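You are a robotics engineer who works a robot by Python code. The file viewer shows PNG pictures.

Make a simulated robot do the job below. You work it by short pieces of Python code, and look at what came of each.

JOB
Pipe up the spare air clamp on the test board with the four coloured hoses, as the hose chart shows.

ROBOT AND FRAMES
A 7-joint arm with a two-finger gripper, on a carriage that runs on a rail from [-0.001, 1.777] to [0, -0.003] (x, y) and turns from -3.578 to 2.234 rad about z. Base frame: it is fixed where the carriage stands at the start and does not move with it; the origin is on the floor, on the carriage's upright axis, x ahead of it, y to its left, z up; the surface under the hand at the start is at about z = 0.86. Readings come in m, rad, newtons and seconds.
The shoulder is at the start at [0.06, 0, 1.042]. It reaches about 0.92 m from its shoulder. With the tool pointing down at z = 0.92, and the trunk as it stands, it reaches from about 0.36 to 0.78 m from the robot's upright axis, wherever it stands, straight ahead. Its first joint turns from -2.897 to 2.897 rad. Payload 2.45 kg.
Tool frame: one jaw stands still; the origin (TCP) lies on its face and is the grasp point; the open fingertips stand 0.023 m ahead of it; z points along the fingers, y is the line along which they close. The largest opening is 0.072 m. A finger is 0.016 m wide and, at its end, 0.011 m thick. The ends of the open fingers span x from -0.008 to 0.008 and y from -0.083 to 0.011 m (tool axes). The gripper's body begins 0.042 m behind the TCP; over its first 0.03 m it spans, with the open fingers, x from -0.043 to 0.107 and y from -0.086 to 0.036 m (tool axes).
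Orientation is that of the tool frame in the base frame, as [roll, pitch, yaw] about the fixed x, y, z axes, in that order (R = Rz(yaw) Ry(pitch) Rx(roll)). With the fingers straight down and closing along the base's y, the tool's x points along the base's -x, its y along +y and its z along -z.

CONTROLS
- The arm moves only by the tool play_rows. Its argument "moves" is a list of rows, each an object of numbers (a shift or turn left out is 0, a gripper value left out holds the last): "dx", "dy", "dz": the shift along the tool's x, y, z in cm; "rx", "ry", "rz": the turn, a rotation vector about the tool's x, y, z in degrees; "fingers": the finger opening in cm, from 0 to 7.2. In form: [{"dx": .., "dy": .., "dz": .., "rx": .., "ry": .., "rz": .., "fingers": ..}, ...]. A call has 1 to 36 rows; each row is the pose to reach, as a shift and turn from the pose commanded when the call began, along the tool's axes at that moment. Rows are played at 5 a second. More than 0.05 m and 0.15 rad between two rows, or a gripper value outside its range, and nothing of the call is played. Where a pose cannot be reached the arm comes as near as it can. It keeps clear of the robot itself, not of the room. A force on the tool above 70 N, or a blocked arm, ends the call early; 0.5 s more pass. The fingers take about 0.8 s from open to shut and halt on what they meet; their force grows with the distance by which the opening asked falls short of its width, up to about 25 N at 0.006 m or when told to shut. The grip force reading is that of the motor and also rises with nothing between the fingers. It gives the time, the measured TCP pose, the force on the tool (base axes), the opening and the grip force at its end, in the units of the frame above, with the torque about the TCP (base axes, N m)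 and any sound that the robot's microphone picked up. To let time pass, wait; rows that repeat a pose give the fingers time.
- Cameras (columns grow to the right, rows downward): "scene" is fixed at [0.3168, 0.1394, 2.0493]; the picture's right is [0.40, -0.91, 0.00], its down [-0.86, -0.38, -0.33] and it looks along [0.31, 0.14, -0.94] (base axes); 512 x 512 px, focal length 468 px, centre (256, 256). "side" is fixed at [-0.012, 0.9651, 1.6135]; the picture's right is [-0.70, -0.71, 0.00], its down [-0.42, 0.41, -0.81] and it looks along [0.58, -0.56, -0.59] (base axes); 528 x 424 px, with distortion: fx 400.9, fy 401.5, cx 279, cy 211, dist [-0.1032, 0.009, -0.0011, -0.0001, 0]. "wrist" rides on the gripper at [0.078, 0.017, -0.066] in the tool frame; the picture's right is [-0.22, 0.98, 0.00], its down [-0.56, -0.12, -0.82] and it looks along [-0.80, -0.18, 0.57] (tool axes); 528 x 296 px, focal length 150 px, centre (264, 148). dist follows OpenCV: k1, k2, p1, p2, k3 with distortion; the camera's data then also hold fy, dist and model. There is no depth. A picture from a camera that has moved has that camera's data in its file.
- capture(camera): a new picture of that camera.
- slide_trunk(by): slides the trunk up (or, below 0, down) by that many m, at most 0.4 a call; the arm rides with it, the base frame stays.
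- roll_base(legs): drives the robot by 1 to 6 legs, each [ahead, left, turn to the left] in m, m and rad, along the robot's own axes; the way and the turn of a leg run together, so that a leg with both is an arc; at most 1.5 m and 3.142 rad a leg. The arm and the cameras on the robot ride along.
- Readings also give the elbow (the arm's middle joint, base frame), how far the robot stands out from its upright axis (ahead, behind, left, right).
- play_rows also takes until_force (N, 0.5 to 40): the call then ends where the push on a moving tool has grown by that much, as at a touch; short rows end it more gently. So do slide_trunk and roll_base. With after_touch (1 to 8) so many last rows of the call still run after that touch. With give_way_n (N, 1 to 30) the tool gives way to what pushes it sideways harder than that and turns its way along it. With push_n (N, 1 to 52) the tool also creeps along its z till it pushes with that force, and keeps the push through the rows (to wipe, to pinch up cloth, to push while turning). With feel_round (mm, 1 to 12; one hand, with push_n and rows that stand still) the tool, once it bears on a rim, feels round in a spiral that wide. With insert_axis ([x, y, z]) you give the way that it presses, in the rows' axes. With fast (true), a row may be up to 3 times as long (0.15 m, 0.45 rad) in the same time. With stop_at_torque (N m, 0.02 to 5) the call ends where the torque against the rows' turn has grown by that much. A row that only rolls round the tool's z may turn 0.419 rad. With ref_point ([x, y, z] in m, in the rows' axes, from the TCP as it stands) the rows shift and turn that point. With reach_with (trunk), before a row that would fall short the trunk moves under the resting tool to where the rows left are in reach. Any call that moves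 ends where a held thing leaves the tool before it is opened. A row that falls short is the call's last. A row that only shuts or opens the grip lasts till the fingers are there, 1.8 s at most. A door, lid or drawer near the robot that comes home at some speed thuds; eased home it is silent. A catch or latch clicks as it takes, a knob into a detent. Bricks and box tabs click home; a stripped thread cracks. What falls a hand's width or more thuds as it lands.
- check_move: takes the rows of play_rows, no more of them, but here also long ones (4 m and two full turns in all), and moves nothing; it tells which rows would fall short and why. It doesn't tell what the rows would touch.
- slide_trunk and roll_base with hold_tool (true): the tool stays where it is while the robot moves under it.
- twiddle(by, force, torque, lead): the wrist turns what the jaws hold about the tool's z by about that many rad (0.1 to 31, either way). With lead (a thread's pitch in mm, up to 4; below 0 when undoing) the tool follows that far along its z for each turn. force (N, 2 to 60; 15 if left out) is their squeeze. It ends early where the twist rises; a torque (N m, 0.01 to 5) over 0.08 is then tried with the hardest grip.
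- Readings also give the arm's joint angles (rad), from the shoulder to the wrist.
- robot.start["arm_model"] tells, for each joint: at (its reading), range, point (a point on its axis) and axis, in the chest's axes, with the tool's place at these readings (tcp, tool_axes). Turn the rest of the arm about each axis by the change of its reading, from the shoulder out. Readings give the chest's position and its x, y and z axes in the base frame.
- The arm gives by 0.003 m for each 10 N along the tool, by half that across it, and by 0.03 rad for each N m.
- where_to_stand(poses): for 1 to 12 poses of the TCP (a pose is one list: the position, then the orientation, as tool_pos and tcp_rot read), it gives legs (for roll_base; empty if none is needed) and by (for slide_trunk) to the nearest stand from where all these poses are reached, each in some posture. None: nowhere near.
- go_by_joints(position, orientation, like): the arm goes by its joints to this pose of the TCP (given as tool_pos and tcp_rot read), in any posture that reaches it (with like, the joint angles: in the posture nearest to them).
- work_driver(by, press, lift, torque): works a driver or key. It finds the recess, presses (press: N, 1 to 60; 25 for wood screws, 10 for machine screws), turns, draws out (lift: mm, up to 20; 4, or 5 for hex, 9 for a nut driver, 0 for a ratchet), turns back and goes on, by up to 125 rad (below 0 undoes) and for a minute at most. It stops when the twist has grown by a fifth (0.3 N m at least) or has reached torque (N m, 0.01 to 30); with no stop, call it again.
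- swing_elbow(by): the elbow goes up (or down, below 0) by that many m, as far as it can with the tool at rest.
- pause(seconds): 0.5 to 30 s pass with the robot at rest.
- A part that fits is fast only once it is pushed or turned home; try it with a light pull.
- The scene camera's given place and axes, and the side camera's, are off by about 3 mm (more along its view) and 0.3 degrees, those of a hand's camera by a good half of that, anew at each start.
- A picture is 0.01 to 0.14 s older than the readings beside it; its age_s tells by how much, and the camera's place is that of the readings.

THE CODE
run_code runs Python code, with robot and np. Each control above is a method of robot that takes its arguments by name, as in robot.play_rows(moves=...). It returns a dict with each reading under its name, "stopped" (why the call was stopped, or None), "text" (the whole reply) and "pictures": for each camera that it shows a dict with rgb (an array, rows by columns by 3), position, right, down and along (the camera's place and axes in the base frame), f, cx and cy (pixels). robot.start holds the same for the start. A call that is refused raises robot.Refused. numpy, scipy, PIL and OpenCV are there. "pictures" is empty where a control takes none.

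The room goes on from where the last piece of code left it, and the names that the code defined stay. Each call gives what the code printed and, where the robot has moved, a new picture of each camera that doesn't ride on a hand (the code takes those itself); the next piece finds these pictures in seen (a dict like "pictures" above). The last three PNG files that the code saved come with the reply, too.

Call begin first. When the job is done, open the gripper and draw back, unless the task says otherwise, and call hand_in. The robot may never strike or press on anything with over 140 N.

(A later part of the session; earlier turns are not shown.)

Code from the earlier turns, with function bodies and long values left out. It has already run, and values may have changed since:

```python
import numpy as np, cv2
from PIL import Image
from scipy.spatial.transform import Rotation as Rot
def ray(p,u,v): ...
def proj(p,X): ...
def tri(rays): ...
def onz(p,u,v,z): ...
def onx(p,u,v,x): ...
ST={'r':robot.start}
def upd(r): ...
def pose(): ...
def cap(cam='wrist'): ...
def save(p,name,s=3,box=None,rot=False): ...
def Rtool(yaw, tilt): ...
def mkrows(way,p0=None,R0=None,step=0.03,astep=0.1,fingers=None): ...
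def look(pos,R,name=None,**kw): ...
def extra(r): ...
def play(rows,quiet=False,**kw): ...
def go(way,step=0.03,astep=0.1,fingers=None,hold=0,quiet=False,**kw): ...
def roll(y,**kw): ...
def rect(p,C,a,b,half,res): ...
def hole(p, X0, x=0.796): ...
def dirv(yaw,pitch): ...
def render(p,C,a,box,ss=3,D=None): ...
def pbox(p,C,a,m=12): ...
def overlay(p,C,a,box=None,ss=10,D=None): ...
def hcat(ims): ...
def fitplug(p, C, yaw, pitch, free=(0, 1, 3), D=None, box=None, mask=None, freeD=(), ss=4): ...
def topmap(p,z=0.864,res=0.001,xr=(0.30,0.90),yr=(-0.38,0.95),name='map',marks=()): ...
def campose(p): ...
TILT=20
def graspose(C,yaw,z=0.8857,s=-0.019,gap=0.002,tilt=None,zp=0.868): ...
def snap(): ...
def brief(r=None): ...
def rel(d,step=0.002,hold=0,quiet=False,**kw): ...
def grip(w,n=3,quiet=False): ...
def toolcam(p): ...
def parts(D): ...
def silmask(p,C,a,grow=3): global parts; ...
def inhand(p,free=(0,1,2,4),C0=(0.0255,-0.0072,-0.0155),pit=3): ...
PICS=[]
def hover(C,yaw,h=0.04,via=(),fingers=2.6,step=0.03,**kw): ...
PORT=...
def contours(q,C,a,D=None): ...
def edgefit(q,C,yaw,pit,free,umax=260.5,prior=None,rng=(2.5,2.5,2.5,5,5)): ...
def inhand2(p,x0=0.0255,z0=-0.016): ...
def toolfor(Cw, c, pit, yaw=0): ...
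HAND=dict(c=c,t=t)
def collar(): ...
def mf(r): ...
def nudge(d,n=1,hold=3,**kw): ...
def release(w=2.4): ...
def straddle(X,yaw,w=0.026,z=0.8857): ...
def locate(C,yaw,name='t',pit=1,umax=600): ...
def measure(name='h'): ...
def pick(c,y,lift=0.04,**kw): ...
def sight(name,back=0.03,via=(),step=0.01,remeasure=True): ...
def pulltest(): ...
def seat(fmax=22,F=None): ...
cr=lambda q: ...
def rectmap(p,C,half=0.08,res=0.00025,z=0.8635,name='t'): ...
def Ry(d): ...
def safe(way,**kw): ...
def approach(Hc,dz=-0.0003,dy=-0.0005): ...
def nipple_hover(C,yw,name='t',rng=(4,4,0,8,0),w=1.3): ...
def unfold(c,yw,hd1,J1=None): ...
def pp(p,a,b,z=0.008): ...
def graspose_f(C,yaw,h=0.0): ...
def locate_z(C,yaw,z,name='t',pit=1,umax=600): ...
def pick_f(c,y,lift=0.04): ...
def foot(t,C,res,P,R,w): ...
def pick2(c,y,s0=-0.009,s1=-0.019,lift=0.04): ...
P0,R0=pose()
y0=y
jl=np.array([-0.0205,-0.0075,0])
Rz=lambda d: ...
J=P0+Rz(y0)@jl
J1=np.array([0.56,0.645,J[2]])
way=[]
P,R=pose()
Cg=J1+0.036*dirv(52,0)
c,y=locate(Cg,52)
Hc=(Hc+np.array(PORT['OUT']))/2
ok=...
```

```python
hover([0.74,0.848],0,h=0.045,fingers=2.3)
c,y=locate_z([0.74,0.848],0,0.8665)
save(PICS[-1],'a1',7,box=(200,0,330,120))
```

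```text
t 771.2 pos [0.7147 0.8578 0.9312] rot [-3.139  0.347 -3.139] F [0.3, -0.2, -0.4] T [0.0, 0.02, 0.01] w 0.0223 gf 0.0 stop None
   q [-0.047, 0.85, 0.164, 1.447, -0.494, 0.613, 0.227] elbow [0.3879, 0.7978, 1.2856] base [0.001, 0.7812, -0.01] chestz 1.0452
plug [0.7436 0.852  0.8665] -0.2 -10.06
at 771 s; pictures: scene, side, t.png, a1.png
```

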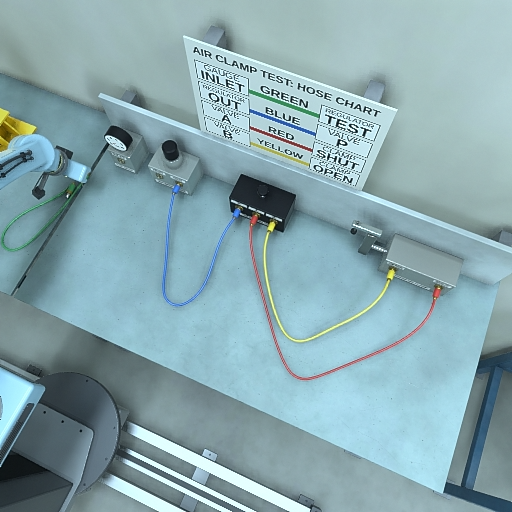

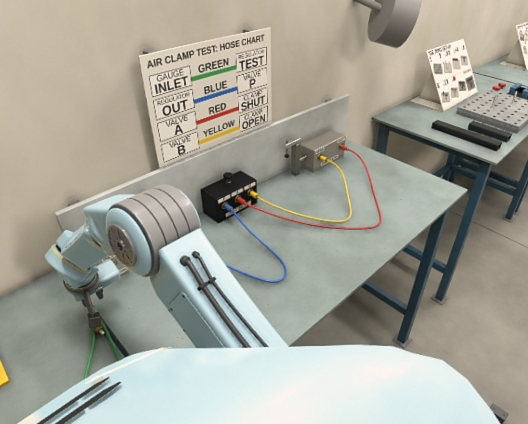

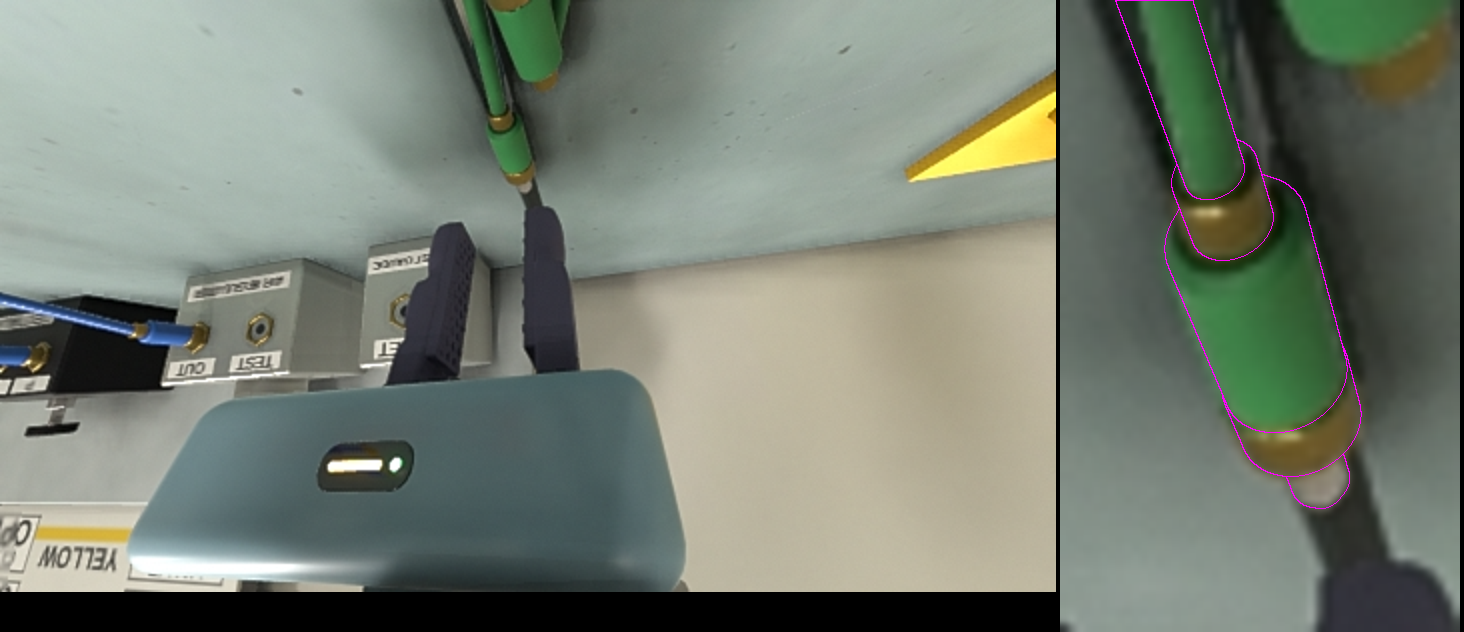

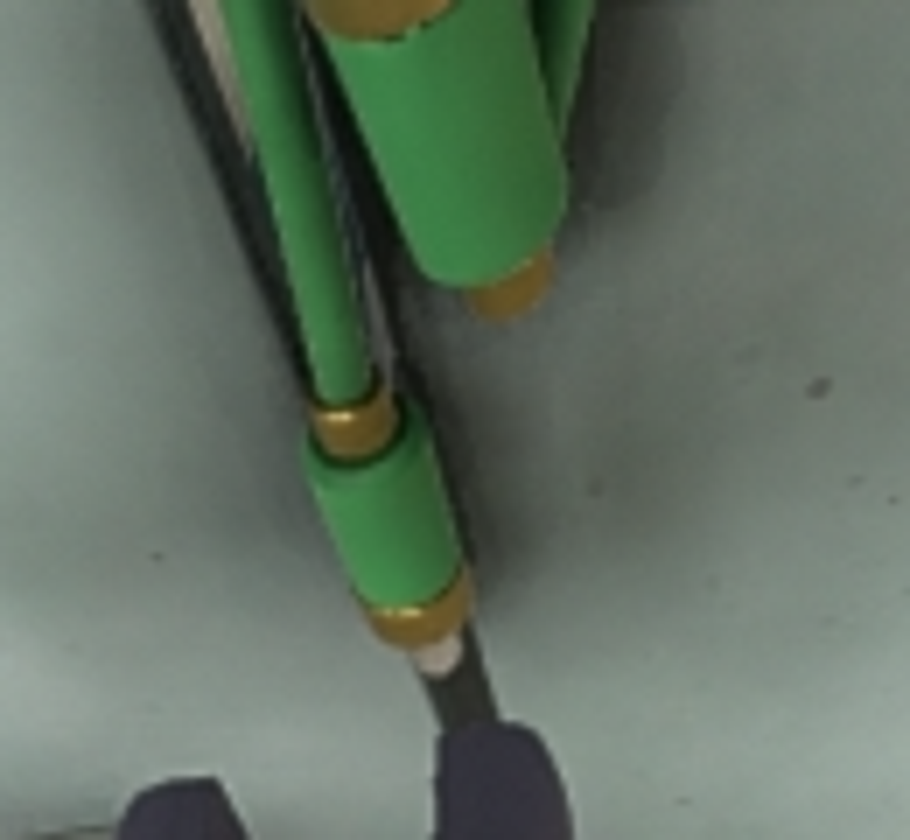

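```python
import inspect
print(c,y)
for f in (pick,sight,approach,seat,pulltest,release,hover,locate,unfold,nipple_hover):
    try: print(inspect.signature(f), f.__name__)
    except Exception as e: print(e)
ok=pick(c,y,0.04)
print(ok,HAND)
p=snap(); save(p,'w.png',2)
```

```text
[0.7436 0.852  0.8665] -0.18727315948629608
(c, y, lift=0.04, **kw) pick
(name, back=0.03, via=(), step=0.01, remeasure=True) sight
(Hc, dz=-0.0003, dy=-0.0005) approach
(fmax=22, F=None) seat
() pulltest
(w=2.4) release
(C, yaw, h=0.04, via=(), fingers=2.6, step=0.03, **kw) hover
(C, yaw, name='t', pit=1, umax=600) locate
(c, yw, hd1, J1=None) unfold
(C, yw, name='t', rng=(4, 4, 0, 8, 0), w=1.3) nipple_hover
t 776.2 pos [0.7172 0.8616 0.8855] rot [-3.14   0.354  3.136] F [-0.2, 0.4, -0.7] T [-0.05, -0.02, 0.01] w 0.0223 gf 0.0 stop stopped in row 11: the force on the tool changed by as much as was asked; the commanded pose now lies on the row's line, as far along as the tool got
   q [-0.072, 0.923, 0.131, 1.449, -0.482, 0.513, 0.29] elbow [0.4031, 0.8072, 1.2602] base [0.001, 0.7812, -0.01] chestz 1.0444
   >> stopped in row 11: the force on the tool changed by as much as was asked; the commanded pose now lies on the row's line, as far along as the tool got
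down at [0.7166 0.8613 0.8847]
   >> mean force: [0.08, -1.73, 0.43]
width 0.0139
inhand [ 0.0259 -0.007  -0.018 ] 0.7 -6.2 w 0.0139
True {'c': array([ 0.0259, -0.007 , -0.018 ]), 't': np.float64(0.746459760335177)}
at 779 s; pictures: scene, side, h.png, w.png.png
```

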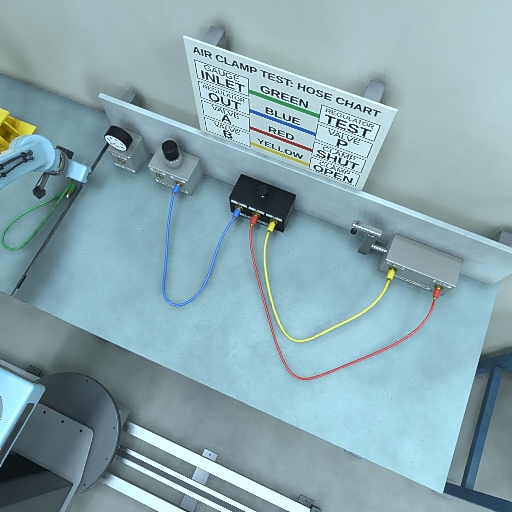

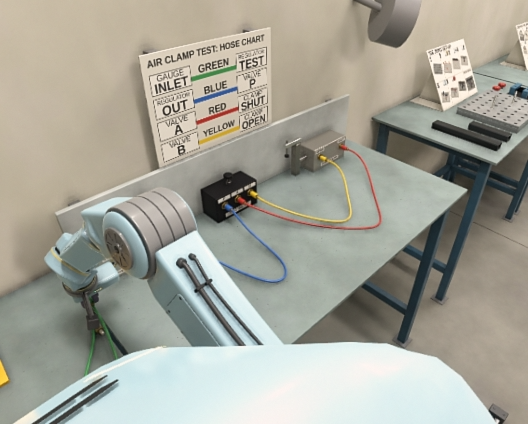

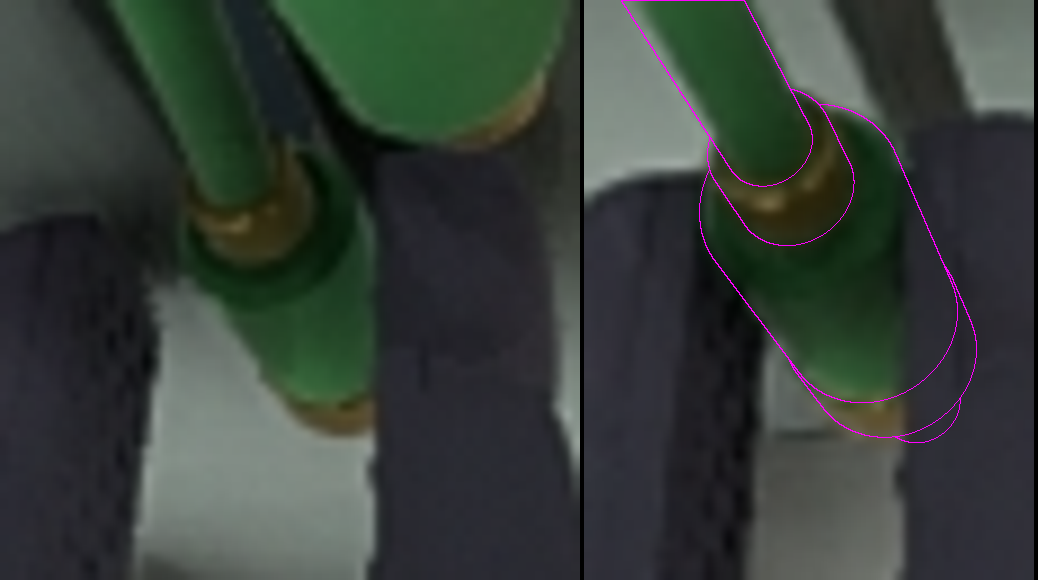

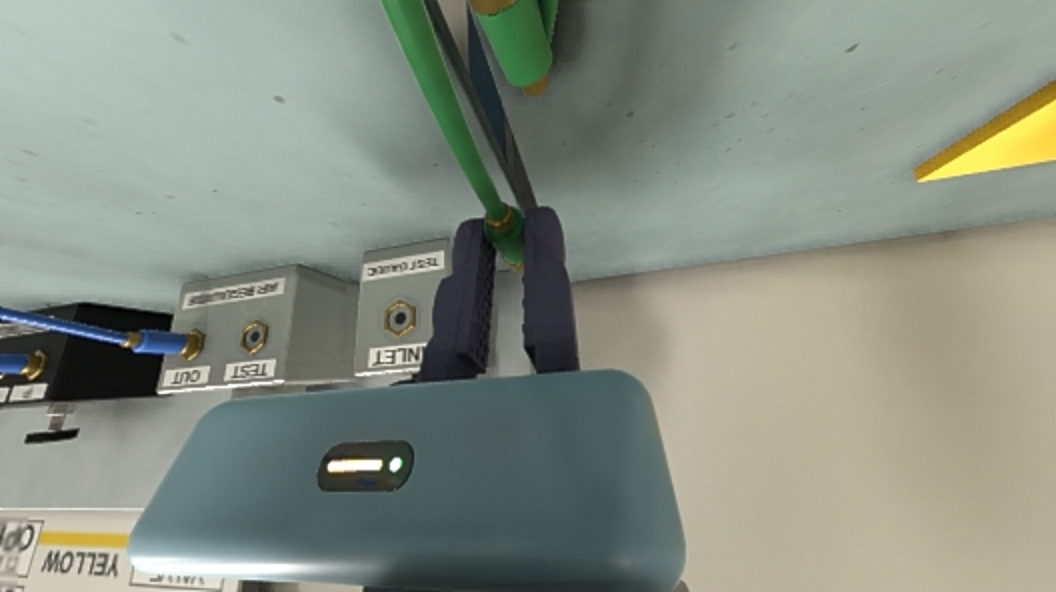

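```python
H0=dict(HAND)
print(pose()[0])
r=safe([([0.705,0.85,0.955],Rtool(0,TILT)),([0.69,0.76,0.96],Rtool(0,TILT))],step=0.012)
m=topmap(cap('scene'),yr=(0.3,1.1))
p=snap(); save(p,'w',2)
```

```text
[0.7167 0.8612 0.9242]
t 781.8 pos [0.6915 0.7589 0.9594] rot [3.136 0.342 3.14 ] F [0.0, 0.1, -1.2] T [0.01, 0.0, -0.02] w 0.0139 gf 25.1 stop None
   q [0.173, 0.757, 0.234, 1.552, -0.443, 0.6, 0.033] elbow [0.3614, 0.7317, 1.316] base [0.001, 0.7812, -0.01] chestz 1.0444
at 782 s; pictures: scene, side, map.png, w.png
```

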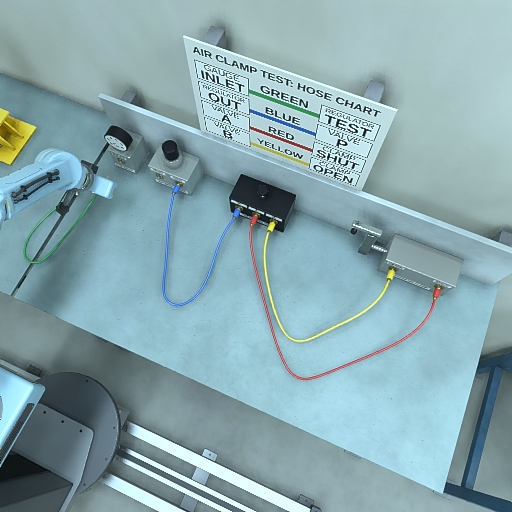

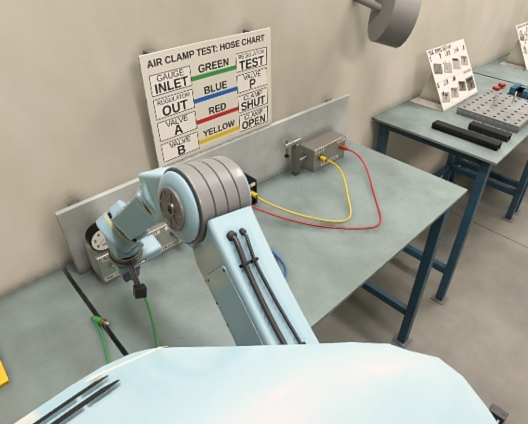

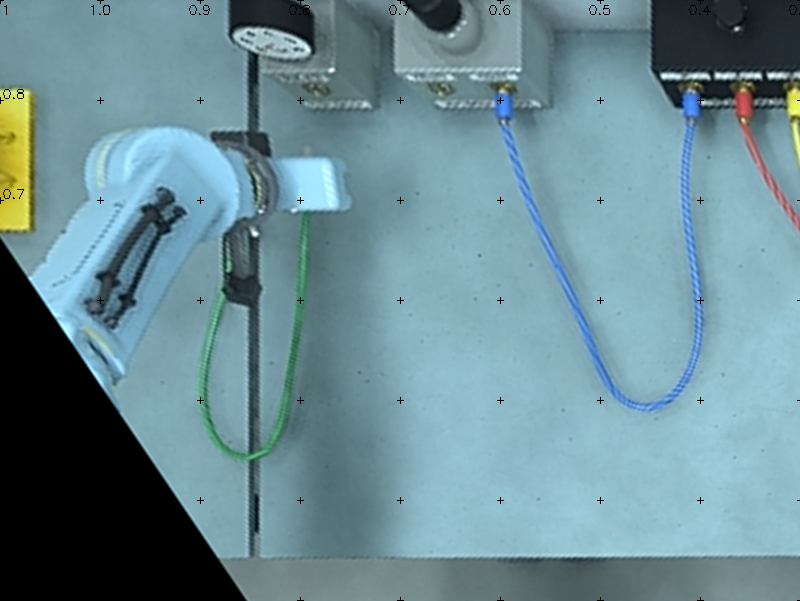

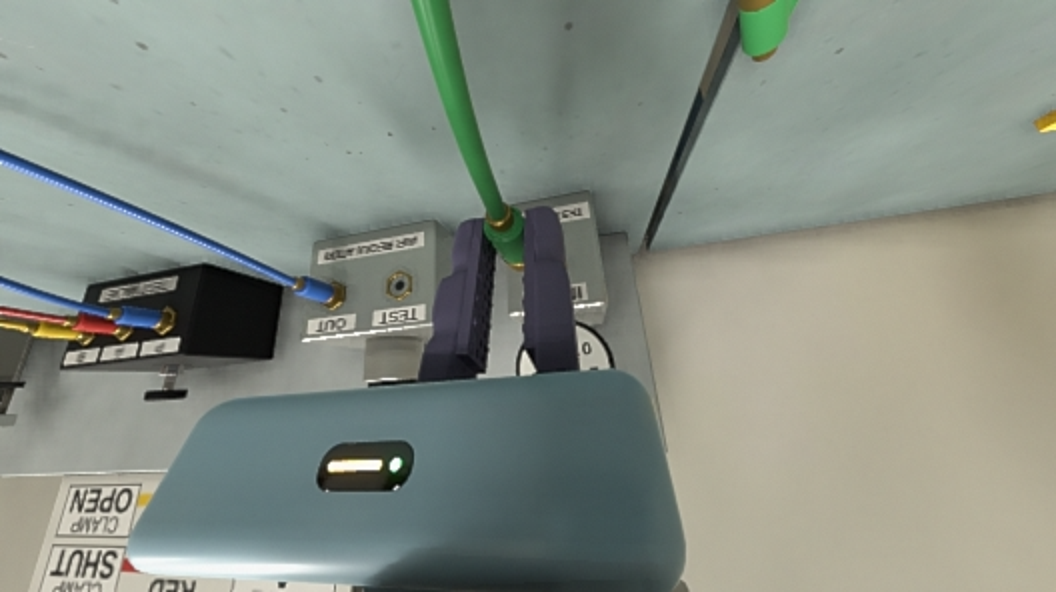

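```python
Hc=sight('TEST',via=[([0.69,0.70,0.965],Rtool(0,TILT)),([0.705,PORT['TEST'][1]+0.018,0.95],Rtool(0,TILT))])
print(Hc,PORT['TEST'],HAND,H0)
m=topmap(cap('scene'),yr=(0.3,1.1))
```

```text
inhand [ 0.0261 -0.007  -0.0185] -0.1 -6.6 w 0.0139
   >> mean force: [0.16, -0.33, -0.47]
port [0.796  0.6365 0.9154] 0.04 vs [0.796  0.6372 0.9157]
[0.796  0.6365 0.9154] [0.796, 0.6372, 0.9157] {'c': array([ 0.0261, -0.007 , -0.0185]), 't': np.float64(-0.06675755585282683)} {'c': array([ 0.0259, -0.007 , -0.018 ]), 't': np.float64(0.746459760335177)}
at 787 s; pictures: scene, side, g.png, map.png
```

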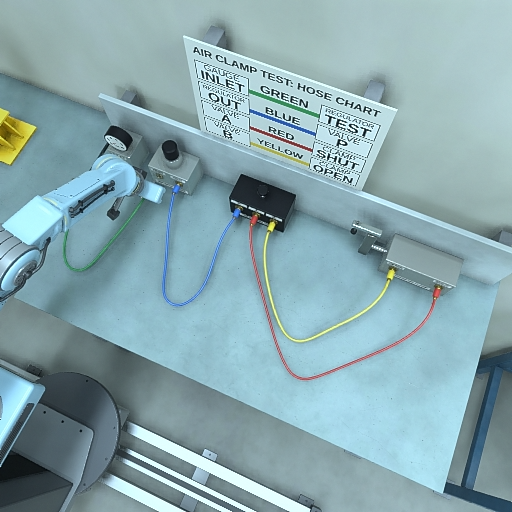

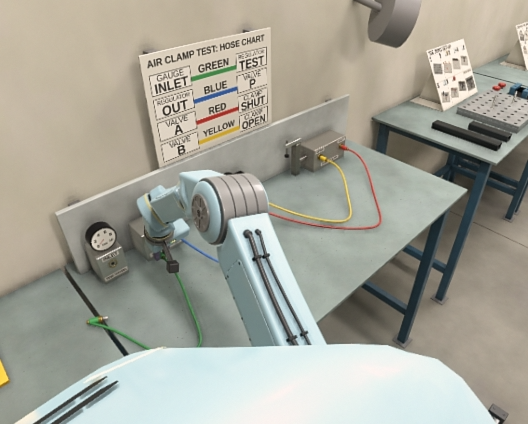

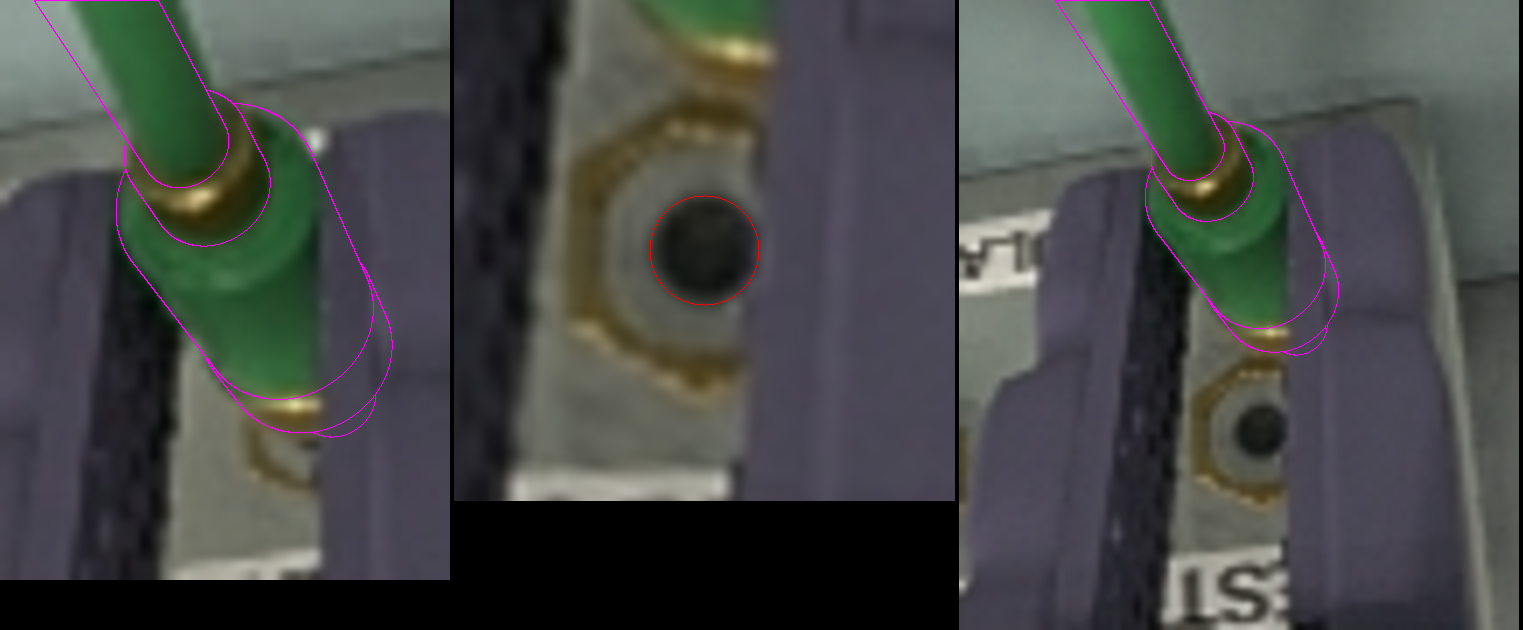

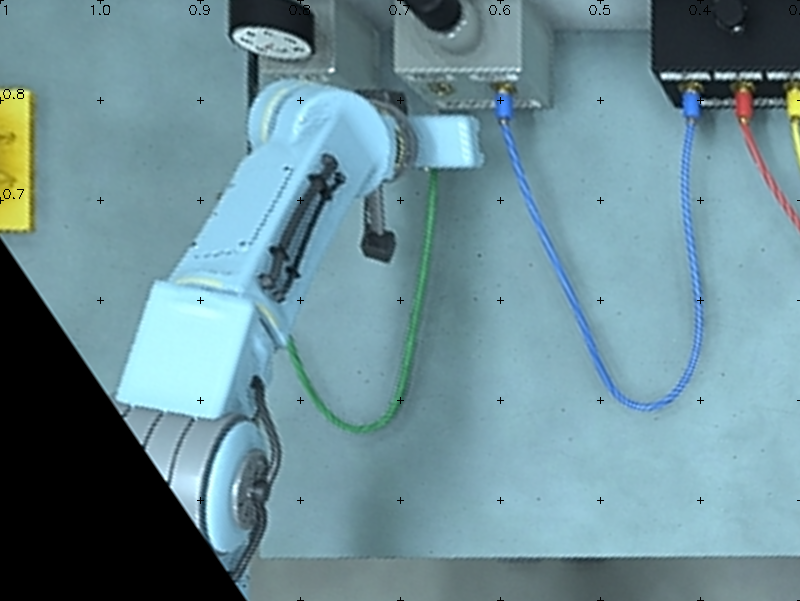

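```python
HAND.update(c=np.array([0.026,-0.007,-0.0182]),t=0.4)
Hc=(np.array(Hc)+np.array(PORT['TEST']))/2
ok=False
if approach(Hc,dy=-0.0002):
    if seat():
        ok=pulltest()
print('ok',ok)
p=snap(); save(p,'w',2)
```

```text
>> mean force: [-0.07, 0.04, -0.49]
pre collar [0.7729 0.6371 0.9142] port [0.796  0.6368 0.9155]
touch collar [0.7875 0.6374 0.915 ] F [1.2, 0.2, -0.2] stopped in row 19: t []
collar [0.7873 0.6377 0.9149] F [-3.57  1.35 -0.27] T [0.02, 0.09, -0.03] w 0.0139 []
collar [0.7876 0.6386 0.9151] F [-4.72  0.85  0.28] T [-0.03, 0.06, 0.0] w 0.0139 []
collar [0.79   0.638  0.9141] F [-4.54 -0.13  0.14] T [0.01, 0.05, -0.03] w 0.0139 []
collar [0.7905 0.638  0.9141] F [-6.24  1.09  0.52] T [0.03, 0.07, -0.06] w 0.0139 []
collar [0.7912 0.637  0.9153] F [-9.04  0.68  0.7 ] T [0.0, 0.13, 0.0] w 0.0139 []
collar [0.7917 0.637  0.9148] F [-11.41   1.33   0.28] T [0.0, 0.17, -0.06] w 0.0139 []
collar [0.7917 0.6374 0.915 ] F [-13.84   0.98   0.64] T [0.05, 0.22, -0.05] w 0.0139 []
collar [0.792  0.6374 0.9151] F [-15.58   1.29   0.24] T [0.02, 0.27, -0.04] w 0.0139 []
collar [0.7958 0.6376 0.9151] F [-12.09   1.89  -0.44] T [-0.02, 0.22, -0.02] w 0.0139 ['heard: snap']
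collar [0.796  0.6376 0.9151] F [-11.89   0.89   0.33] T [0.0, 0.21, -0.06] w 0.0139 []
collar [0.7966 0.6379 0.9152] F [-15.08   0.83   0.69] T [-0.03, 0.27, -0.01] w 0.0139 []
collar [0.7968 0.6377 0.9154] F [-15.41   1.14   0.74] T [0.03, 0.28, -0.06] w 0.0139 []
collar [0.7972 0.6376 0.9148] F [-20.71   0.29   0.9 ] T [0.03, 0.38, -0.09] w 0.0139 []
collar [0.7972 0.6378 0.9153] F [-7.71 -1.11 -0.59] T [-0.01, 0.24, -0.06] w 0.0139 []
collar [0.7966 0.6378 0.9152] F [-4.64 -0.54 -0.49] T [-0.04, 0.2, -0.02] w 0.0139 []
collar [0.7971 0.6376 0.915 ] F [-1.51 -2.19 -0.24] T [-0.02, 0.07, -0.07] w 0.0139 []
collar [0.7968 0.6378 0.9154] F [ 1.67 -2.12 -0.79] T [-0.05, 0.03, -0.07] w 0.0139 []
collar [0.7968 0.6378 0.9154] F [ 1.16 -2.15 -0.09] T [-0.02, 0.03, -0.08] w 0.0139 []
collar [0.7964 0.6371 0.9148] F [ 5.44 -3.23 -0.59] T [-0.04, -0.04, -0.06] w 0.0139 []
collar [0.7963 0.6363 0.9151] F [ 0.79 -2.23  0.25] T [-0.04, 0.0, -0.06] w 0.0139 []
HOLDS
ok True
at 811 s; pictures: scene, side, w.png
```

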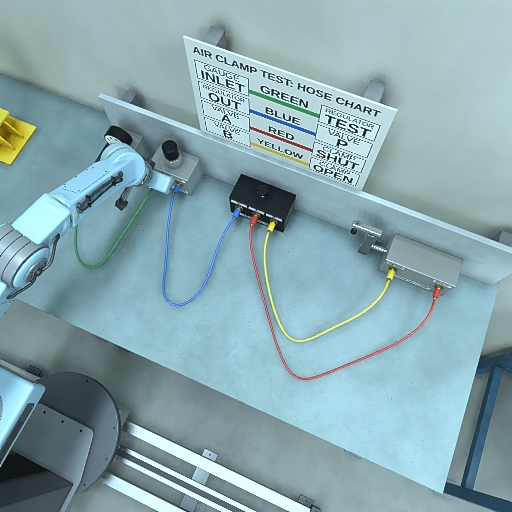

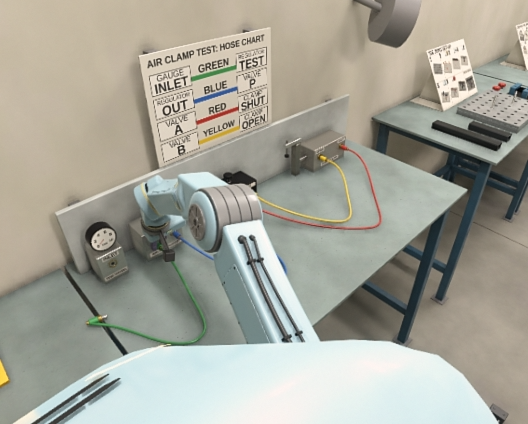

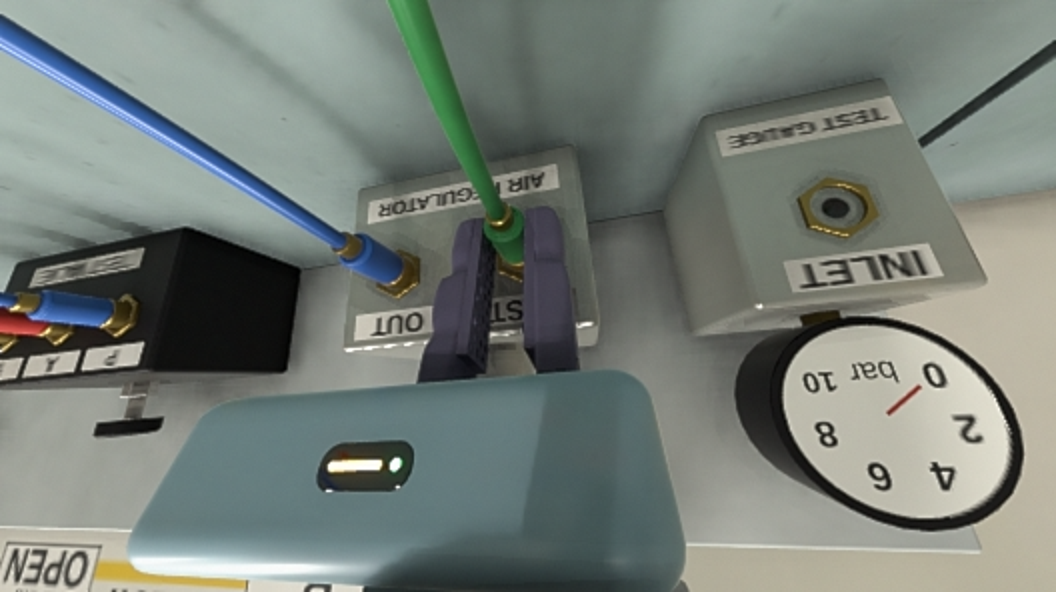

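```python
release(2.2)
print(pose()[0])
r=safe([([0.70,0.66,1.0],Rtool(0,TILT)),([0.68,0.84,1.0],Rtool(0,10))],step=0.025)
p=snap(); save(p,'w',2)
rectmap(p,[0.67,0.85],0.1)
m=topmap(cap('scene'),yr=(0.3,1.1))
```

```text
>> mean force: [-0.09, -0.48, -0.08]
t 815.8 pos [0.7254 0.649  0.976 ] rot [3.135 0.341 3.141] F [0.6, -0.2, -1.2] T [0.03, 0.0, -0.01] w 0.0219 gf 0.0 stop None
   q [0.363, 0.85, 0.293, 1.309, -0.431, 0.791, -0.267] elbow [0.3681, 0.6713, 1.2835] base [0.001, 0.7812, -0.01] chestz 1.0445
[0.7254 0.649  0.976 ]
t 818.3 pos [0.6797 0.8403 1.0001] rot [-3.134  0.172  3.139] F [-0.7, 0.2, 0.1] T [0.01, 0.0, 0.0] w 0.0219 gf 0.0 stop None
   q [0.005, 0.738, 0.202, 1.412, -0.482, 0.983, -0.002] elbow [0.36, 0.7839, 1.3186] base [0.001, 0.7811, -0.01] chestz 1.0445
at 818 s; pictures: scene, side, w.png, t.png, map.png
```

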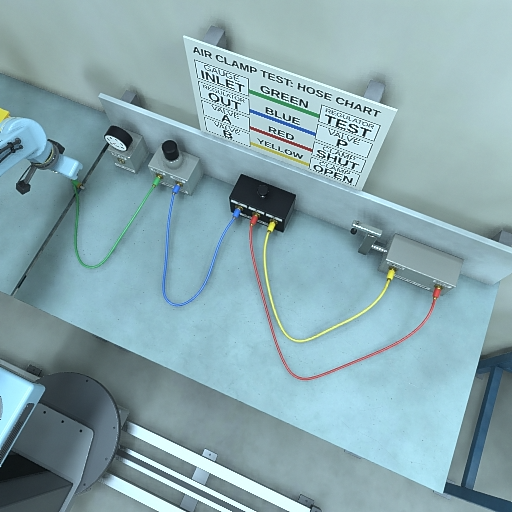

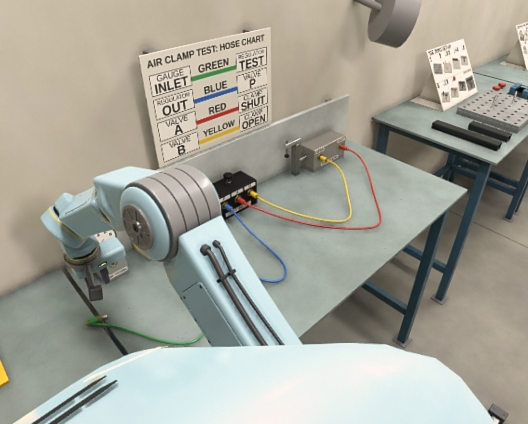

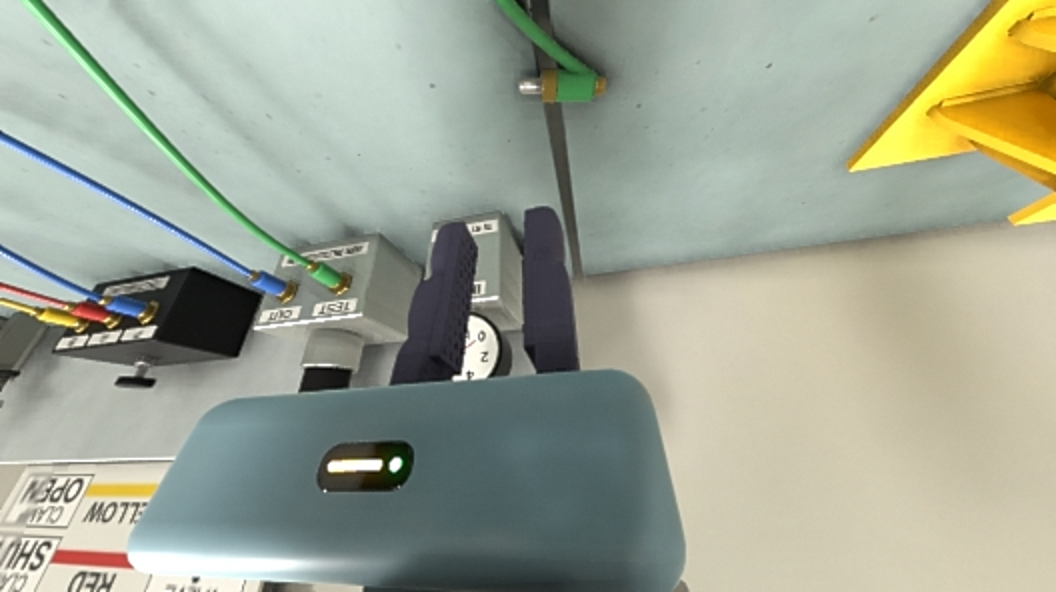

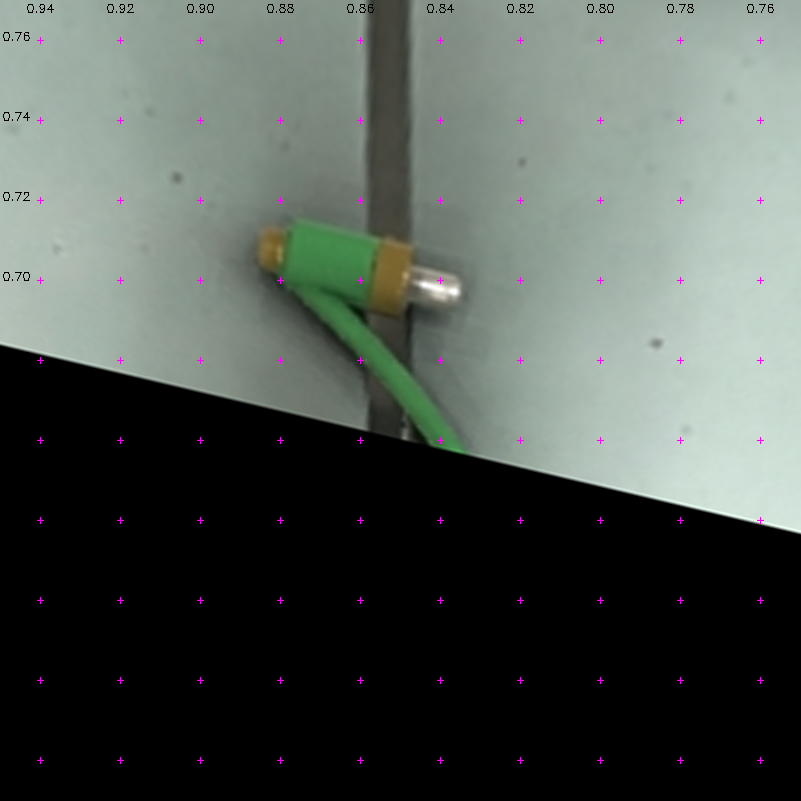

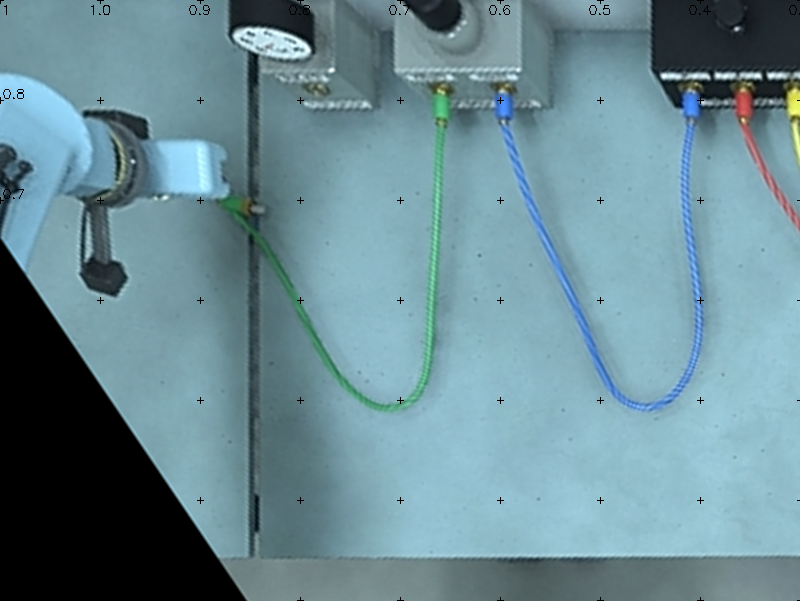

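```python
def nipple_hover2(C,yw,name='t',rng=(4,4,0,8,0),w=1.3,via=()):
    C=np.array([C[0],C[1],0.868])
    R=Rtool(yw,0);G=C+0.0098*dirv(yw,0);P=G+R[:,1]*0.0065;P[2]=0.8865
    if safe(list(via)+[(P+[0,0,0.06]+R[:,1]*0.02,R)],fingers=3.5,step=0.02,hold=2,quiet=True) is None: return None,None
    p=snap();c,y,t,e=edgefit(p,C,yw,0,(0,1,3),umax=600,rng=rng);c,y,t,e=edgefit(p,c,y,0,(0,1,3),umax=600,rng=(1,1,0,3,0));print(c,y,e)
    im1=overlay(p,c,dirv(y,0),ss=8)
    R=Rtool(y,0);G=c+0.0098*dirv(y,0);P=G+R[:,1]*0.0065;P[2]=0.8865
    safe([(P+[0,0,0.045],R),(P+[0,0,0.018],R)],fingers=w,step=0.01,hold=2,quiet=True)
    p=snap()
    Image.fromarray(hcat([im1,np.array(Image.fromarray(p['rgb']).crop((190,50,330,170)).resize((700,600),Image.BICUBIC)),overlay(p,c,dirv(y,0),ss=8)])).save(name+'.png')
    return c,y
c,y=nipple_hover2([0.7005,0.8485],-102,via=[([0.68,0.85,1.0],Rtool(-50,5)),([0.69,0.85,0.99],Rtool(-102,0))])
print(pose()[0],ST['r'].get('joint_angles',None))
```

```text
>> mean force: [0.26, -0.21, -0.32]
[0.6977 0.849  0.868 ] -104.04626127668638 -9.091999807953835
   >> mean force: [-0.22, -0.02, -0.75]
[0.7018 0.839  0.9041] None
at 825 s; pictures: scene, side, t.png
```

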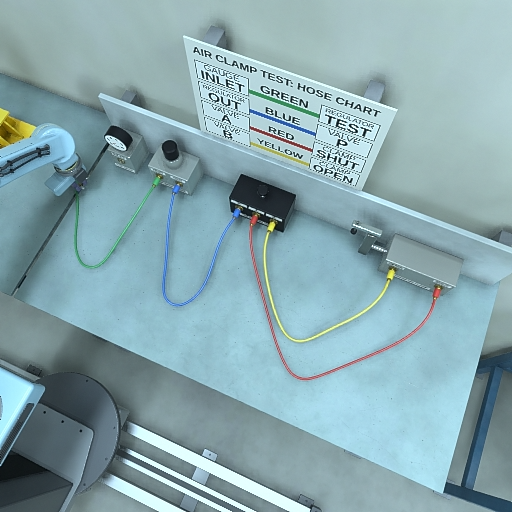

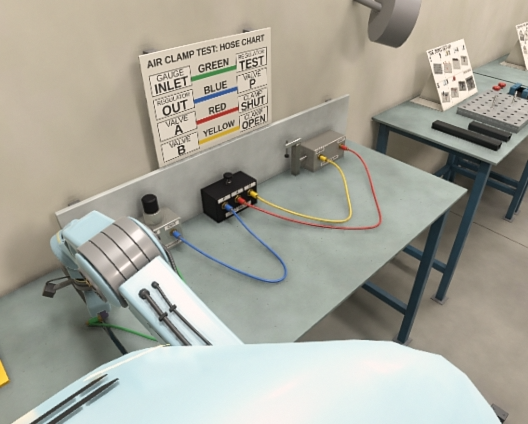

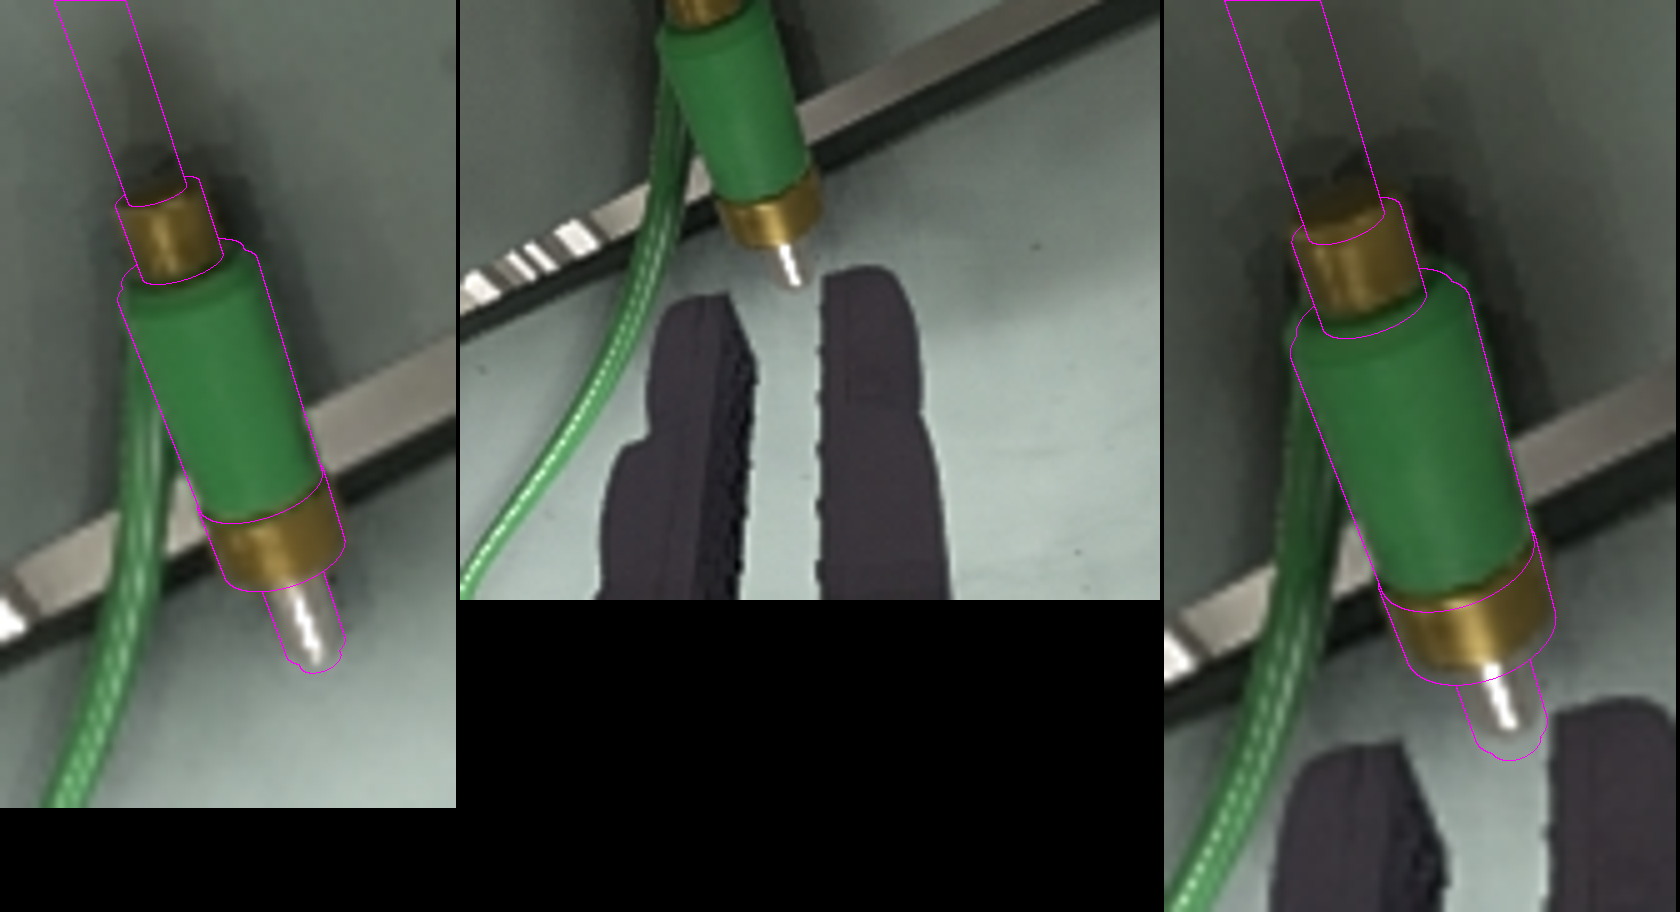

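```python
p=snap();c,y,t,e=edgefit(p,c,y,0,(0,1,3),umax=600,rng=(2,2,0,3,0));print(c,y,e)
def unfold2(c,yw,hd1,J1=None):
    R=Rtool(yw,0);G=c+0.0098*dirv(yw,0);P=G+R[:,1]*0.006;P[2]=0.886
    r=go((P,R),step=0.002,until_force=2.5,quiet=True)
    snap();print('down',pose()[0])
    if pose()[0][2]>0.889: print('TOO HIGH');return False
    grip(0.0,quiet=True);w=ST['r']['gripper_width'];print('w',w)
    if not 0.006<w<0.009: return False
    P0,R0=pose()
    J0=P0-R0[:,1]*0.004-0.046*dirv(yw,0)
    J1=J0 if J1 is None else np.array([J1[0],J1[1],J0[2]])
    way=[]
    for f in np.linspace(0,1,15):
        hd=yw+(hd1-yw)*f;R=Rtool(hd,0);J=J0+(J1-J0)*f
        P=J+R[:,1]*0.004+0.046*dirv(hd,0);P[2]=P0[2]+0.002;way.append((P,R))
    if safe(way,astep=0.11,hold=5) is None: return False
    rel([0,0,-0.002],hold=2,quiet=True)
    grip(1.4,n=6,quiet=True)
    P,R=pose();go((P+R[:,1]*0.002+[0,0,0.002],R),hold=3,quiet=True)
    rel([0,0,0.06],step=0.01,quiet=True)
    print('collar should be at',J1+0.036*dirv(hd1,0));return True
ok=unfold2(c,y,15,J1=[0.675,0.79])
p=snap(); save(p,'w',2); rectmap(p,[0.68,0.79],0.08)
```

```text
[0.6982 0.8503 0.868 ] -103.95126967749492 -9.325246003766857
down [0.7011 0.8384 0.8855]
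   >> mean force: [-0.06, 0.36, 0.08]
w 0.0077
t 835.3 pos [0.7177 0.8058 0.8887] rot [ 3.138 -0.001 -2.882] F [0.4, 0.3, -0.6] T [-0.03, 0.0, 0.02] w 0.0077 gf 25.1 stop None
   q [0.073, 1.051, 0.262, 1.127, -0.588, 1.169, -0.386] elbow [0.4316, 0.7568, 1.2152] base [0.001, 0.7812, -0.01] chestz 1.0445
   >> mean force: [0.36, 0.06, -0.25]
   >> mean force: [0.17, 0.24, 0.64]
   >> mean force: [0.06, 0.02, 0.03]
   >> mean force: [-0.2, 0.11, 0.26]
collar should be at [0.7098 0.7993 0.8858]
at 840 s; pictures: scene, side, w.png, t.png
```

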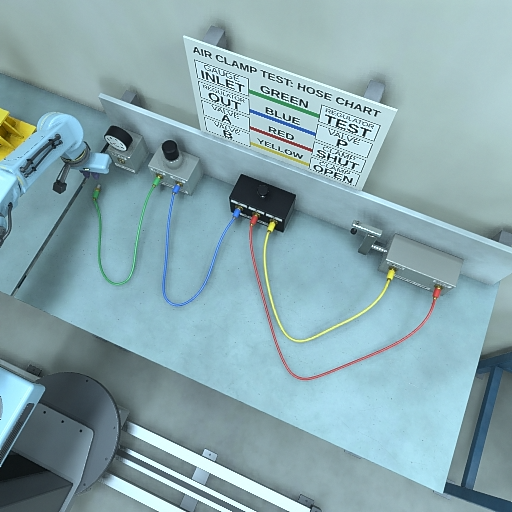

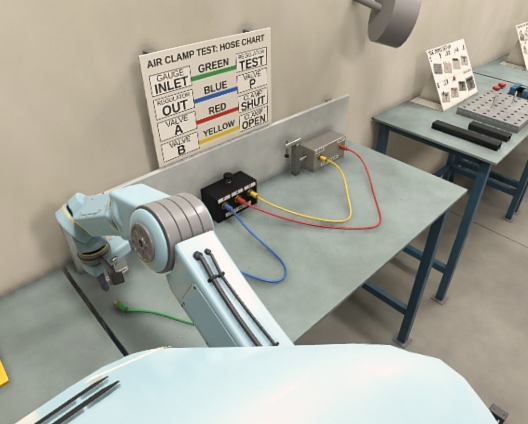

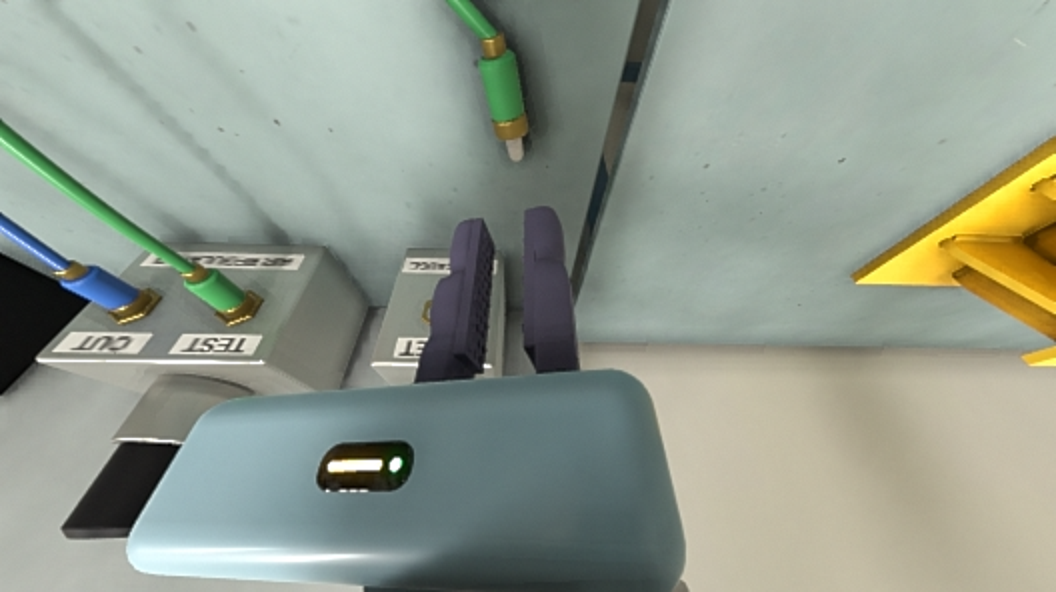

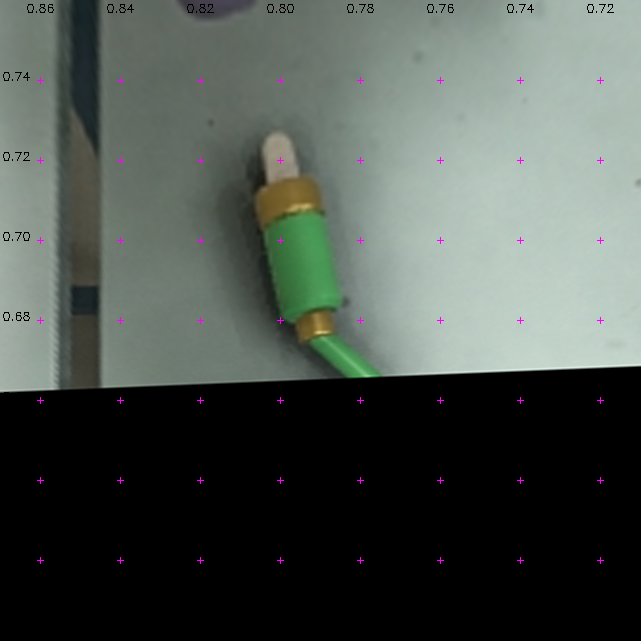

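```python
hover([0.7105,0.7985],12,h=0.045,fingers=2.4)
c,y=locate([0.7105,0.7985],12)
print(c,y)
```

```text
t 841.4 pos [0.683  0.8037 0.9311] rot [-3.136  0.349 -2.926] F [-0.3, -0.5, -0.3] T [-0.01, 0.04, 0.02] w 0.0246 gf 0.0 stop None
   q [0.157, 0.794, 0.295, 1.604, -0.471, 0.506, -0.052] elbow [0.3702, 0.7383, 1.3029] base [0.001, 0.7812, -0.01] chestz 1.0448
plug [0.7083 0.8003 0.8685] 13.6 -9.55
[0.7083 0.8003 0.8685] 13.554775676977002
at 841 s; pictures: scene, side, t.png
```

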